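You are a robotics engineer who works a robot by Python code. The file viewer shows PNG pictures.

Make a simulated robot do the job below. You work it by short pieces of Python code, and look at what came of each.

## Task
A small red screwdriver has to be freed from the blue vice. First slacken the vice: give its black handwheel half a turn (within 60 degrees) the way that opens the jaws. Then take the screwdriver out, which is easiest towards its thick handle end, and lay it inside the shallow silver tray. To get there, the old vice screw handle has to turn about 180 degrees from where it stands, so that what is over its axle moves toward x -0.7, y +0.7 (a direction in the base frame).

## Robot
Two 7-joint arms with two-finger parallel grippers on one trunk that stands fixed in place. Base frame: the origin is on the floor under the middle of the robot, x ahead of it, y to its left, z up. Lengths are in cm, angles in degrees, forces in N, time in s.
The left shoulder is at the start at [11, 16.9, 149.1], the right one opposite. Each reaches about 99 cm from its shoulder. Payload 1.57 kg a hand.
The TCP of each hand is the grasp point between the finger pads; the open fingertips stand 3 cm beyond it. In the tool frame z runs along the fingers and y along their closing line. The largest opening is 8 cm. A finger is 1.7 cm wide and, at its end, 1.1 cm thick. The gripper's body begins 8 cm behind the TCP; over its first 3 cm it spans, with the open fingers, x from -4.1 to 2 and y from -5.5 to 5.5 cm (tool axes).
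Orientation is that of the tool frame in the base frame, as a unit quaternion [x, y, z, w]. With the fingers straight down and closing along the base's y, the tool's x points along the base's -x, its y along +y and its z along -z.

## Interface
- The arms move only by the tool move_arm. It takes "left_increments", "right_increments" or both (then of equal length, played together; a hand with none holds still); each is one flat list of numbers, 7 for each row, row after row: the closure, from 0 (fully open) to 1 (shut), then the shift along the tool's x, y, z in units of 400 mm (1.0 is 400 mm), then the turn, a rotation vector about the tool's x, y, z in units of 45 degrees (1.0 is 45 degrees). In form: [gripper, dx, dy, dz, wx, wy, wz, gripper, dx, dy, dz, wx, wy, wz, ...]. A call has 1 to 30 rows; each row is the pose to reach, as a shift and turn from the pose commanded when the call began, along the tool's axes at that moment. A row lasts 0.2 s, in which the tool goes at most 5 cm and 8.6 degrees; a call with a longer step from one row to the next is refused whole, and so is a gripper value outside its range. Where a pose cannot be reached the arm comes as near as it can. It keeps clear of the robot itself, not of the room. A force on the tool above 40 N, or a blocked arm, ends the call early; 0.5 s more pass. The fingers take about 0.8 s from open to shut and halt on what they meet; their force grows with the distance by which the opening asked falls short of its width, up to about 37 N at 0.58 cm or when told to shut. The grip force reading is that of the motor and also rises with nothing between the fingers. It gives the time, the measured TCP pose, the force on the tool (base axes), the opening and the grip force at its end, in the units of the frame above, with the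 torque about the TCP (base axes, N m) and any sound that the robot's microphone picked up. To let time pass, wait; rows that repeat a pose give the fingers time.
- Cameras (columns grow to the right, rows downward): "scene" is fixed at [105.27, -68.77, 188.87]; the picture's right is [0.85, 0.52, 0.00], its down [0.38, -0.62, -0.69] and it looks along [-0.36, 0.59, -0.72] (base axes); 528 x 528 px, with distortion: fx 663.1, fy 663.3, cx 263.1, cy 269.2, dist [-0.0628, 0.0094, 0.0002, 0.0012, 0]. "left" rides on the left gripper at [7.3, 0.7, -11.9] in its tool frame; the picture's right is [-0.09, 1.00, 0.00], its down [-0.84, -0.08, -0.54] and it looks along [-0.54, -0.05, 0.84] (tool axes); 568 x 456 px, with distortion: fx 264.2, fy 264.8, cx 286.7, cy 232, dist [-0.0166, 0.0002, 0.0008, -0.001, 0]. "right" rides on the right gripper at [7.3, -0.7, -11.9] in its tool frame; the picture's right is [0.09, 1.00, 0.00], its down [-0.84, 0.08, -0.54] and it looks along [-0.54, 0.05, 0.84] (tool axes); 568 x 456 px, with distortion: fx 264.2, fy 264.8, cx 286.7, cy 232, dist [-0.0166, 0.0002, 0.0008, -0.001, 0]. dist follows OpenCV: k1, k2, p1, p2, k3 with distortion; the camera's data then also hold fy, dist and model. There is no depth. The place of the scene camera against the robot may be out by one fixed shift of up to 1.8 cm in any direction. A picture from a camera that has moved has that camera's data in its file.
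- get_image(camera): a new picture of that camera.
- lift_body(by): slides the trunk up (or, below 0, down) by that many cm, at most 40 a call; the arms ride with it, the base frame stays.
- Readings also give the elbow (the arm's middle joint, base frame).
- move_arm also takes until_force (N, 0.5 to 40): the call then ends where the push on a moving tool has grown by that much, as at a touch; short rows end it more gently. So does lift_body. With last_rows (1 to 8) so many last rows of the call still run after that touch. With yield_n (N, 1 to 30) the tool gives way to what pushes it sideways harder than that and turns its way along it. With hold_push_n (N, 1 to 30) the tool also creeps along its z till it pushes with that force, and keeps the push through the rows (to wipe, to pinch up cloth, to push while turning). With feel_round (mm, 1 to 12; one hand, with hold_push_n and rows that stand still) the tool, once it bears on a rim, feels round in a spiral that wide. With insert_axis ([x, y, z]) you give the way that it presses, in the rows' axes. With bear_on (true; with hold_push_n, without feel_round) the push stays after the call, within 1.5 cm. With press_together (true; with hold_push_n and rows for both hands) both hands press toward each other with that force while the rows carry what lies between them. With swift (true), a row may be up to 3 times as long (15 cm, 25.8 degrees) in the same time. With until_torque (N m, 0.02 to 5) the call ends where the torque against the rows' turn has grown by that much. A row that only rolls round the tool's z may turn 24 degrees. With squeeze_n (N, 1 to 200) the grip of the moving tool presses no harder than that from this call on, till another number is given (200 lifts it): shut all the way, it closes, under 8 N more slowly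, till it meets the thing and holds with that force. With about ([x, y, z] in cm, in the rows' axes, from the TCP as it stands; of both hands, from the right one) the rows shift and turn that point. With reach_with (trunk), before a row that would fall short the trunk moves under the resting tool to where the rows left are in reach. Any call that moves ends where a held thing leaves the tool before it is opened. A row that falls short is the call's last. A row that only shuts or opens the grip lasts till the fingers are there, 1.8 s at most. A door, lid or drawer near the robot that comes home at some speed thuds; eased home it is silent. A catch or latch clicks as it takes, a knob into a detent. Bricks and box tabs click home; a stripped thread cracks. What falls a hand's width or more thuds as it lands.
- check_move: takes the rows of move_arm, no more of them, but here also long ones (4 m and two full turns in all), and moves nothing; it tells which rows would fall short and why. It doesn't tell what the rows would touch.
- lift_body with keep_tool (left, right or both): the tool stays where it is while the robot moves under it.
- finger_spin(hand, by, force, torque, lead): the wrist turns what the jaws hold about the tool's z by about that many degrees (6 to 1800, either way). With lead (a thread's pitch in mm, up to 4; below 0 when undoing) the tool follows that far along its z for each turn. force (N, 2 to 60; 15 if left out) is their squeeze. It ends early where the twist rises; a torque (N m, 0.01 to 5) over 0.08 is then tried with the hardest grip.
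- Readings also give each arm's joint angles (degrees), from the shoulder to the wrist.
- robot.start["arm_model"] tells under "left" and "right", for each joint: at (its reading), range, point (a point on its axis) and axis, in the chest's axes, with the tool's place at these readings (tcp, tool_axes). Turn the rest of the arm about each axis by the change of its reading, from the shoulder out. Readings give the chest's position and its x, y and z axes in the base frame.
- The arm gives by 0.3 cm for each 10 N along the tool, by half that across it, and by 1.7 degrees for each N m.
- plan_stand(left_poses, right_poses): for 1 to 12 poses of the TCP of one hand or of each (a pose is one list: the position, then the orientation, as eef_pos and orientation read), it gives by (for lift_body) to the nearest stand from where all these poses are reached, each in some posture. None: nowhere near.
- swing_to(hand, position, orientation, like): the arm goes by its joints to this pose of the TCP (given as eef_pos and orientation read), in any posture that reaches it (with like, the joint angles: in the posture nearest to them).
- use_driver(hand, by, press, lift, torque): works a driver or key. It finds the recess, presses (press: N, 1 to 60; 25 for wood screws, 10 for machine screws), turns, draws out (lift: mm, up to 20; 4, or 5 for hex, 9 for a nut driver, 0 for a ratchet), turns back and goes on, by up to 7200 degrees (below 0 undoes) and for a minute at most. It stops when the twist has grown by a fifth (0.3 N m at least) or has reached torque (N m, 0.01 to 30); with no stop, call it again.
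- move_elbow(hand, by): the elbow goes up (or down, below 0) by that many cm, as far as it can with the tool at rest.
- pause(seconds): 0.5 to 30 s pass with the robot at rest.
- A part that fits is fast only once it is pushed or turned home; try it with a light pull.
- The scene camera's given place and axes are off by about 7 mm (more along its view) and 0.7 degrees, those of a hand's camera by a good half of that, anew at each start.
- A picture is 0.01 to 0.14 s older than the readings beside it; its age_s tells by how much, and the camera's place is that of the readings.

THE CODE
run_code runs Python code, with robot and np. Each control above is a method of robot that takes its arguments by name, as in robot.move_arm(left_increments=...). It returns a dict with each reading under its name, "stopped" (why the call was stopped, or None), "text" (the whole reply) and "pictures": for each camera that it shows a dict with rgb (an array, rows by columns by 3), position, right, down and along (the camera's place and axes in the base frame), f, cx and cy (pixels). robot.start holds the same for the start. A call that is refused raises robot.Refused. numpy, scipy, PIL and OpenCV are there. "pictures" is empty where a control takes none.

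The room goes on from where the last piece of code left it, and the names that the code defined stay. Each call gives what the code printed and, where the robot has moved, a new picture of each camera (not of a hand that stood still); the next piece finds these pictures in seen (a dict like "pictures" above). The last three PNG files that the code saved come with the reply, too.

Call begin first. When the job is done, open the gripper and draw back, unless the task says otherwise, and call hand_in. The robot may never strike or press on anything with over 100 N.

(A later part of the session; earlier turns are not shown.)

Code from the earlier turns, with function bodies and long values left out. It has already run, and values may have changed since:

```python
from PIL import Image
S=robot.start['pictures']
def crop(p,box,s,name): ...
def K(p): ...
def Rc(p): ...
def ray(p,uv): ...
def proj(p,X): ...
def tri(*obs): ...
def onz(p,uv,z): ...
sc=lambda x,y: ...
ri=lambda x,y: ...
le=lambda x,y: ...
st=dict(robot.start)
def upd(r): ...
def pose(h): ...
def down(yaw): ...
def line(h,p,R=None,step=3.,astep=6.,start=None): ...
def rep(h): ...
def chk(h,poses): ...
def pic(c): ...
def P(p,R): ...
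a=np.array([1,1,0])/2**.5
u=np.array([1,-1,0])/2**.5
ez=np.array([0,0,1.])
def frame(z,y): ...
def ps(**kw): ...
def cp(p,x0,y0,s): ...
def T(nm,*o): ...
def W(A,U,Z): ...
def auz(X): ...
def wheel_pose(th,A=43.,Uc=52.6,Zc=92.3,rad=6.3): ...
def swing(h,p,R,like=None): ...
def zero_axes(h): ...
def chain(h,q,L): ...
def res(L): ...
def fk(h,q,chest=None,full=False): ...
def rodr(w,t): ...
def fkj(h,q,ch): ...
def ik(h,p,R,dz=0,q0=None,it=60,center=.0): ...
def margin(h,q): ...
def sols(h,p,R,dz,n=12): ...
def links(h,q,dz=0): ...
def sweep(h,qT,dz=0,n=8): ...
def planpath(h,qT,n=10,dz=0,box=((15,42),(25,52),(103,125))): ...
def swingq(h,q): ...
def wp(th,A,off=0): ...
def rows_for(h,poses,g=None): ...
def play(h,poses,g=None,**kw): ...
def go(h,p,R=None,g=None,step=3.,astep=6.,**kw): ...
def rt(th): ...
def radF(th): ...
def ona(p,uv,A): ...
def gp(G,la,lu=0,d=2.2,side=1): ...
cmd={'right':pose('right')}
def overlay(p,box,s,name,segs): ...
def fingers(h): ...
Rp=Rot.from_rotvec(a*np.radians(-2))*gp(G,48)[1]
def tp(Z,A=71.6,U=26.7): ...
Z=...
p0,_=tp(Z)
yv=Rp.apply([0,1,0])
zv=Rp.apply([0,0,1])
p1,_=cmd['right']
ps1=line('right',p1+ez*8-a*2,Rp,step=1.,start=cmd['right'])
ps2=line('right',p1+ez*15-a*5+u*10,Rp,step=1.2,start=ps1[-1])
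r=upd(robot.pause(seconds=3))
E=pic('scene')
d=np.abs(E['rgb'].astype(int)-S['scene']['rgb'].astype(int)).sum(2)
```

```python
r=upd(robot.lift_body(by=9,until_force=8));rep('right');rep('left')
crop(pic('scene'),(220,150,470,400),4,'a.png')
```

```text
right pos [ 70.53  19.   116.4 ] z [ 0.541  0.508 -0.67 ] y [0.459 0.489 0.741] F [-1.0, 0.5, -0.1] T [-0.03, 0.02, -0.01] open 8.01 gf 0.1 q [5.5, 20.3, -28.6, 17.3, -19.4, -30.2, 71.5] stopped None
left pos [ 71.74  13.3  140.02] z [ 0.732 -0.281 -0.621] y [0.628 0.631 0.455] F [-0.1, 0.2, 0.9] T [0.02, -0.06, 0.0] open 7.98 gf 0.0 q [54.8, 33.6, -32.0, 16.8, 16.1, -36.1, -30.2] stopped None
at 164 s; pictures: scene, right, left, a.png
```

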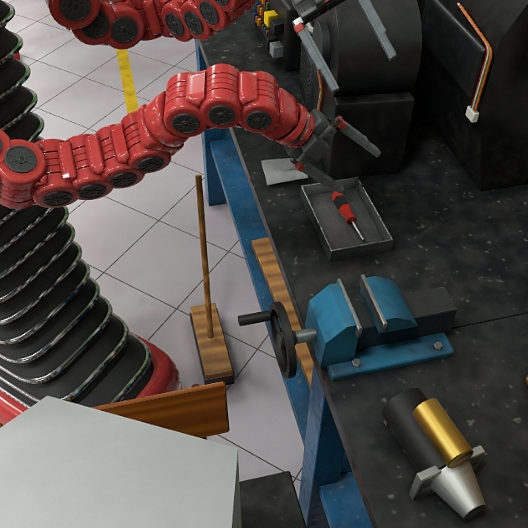

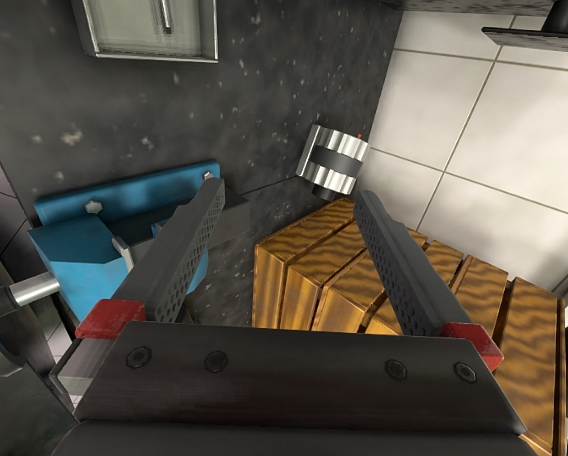

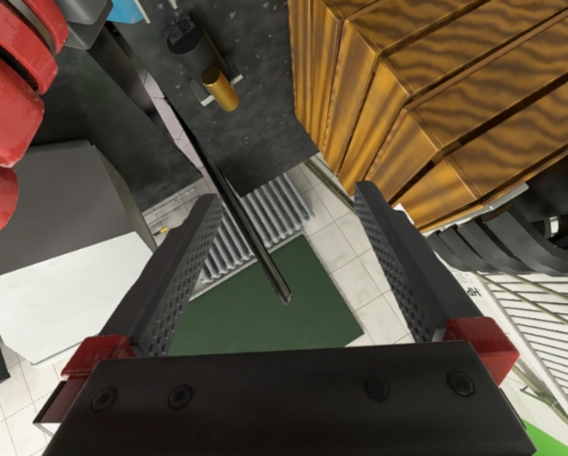

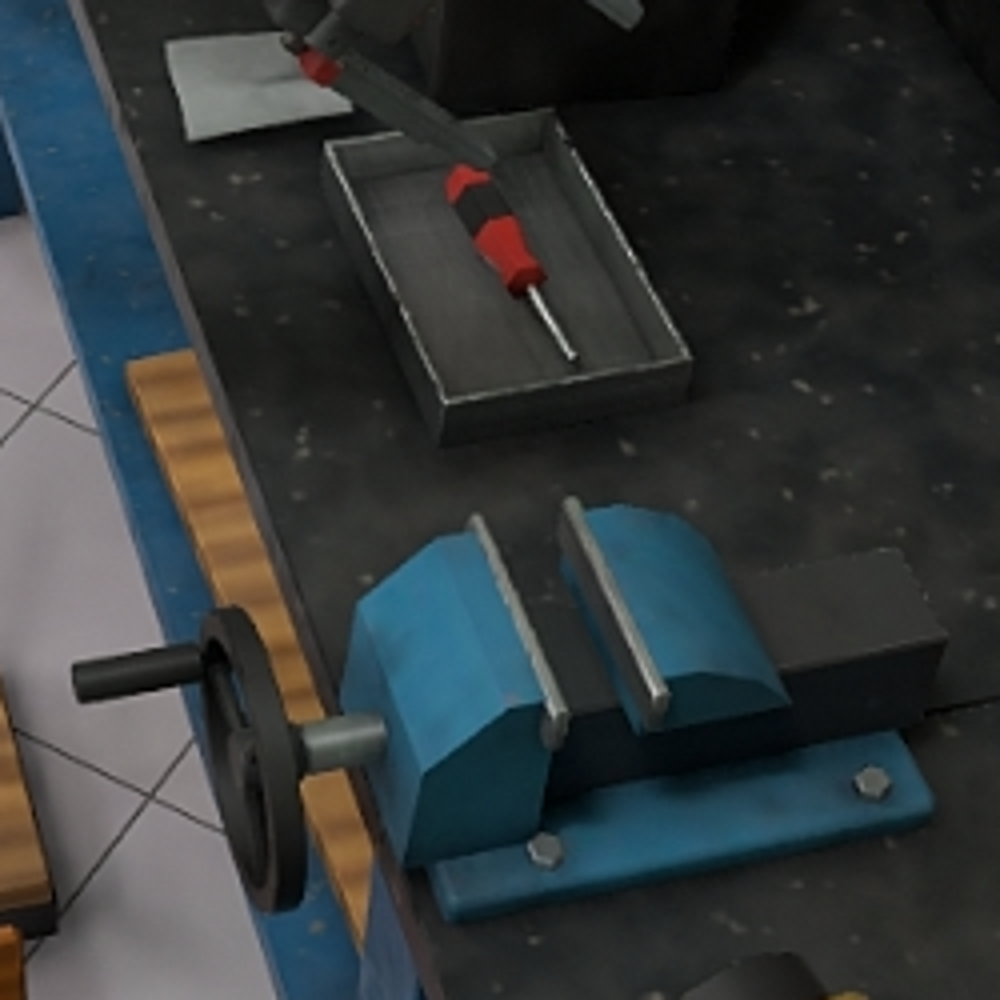

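Request:
hand_in()

```text
Handed in.
```

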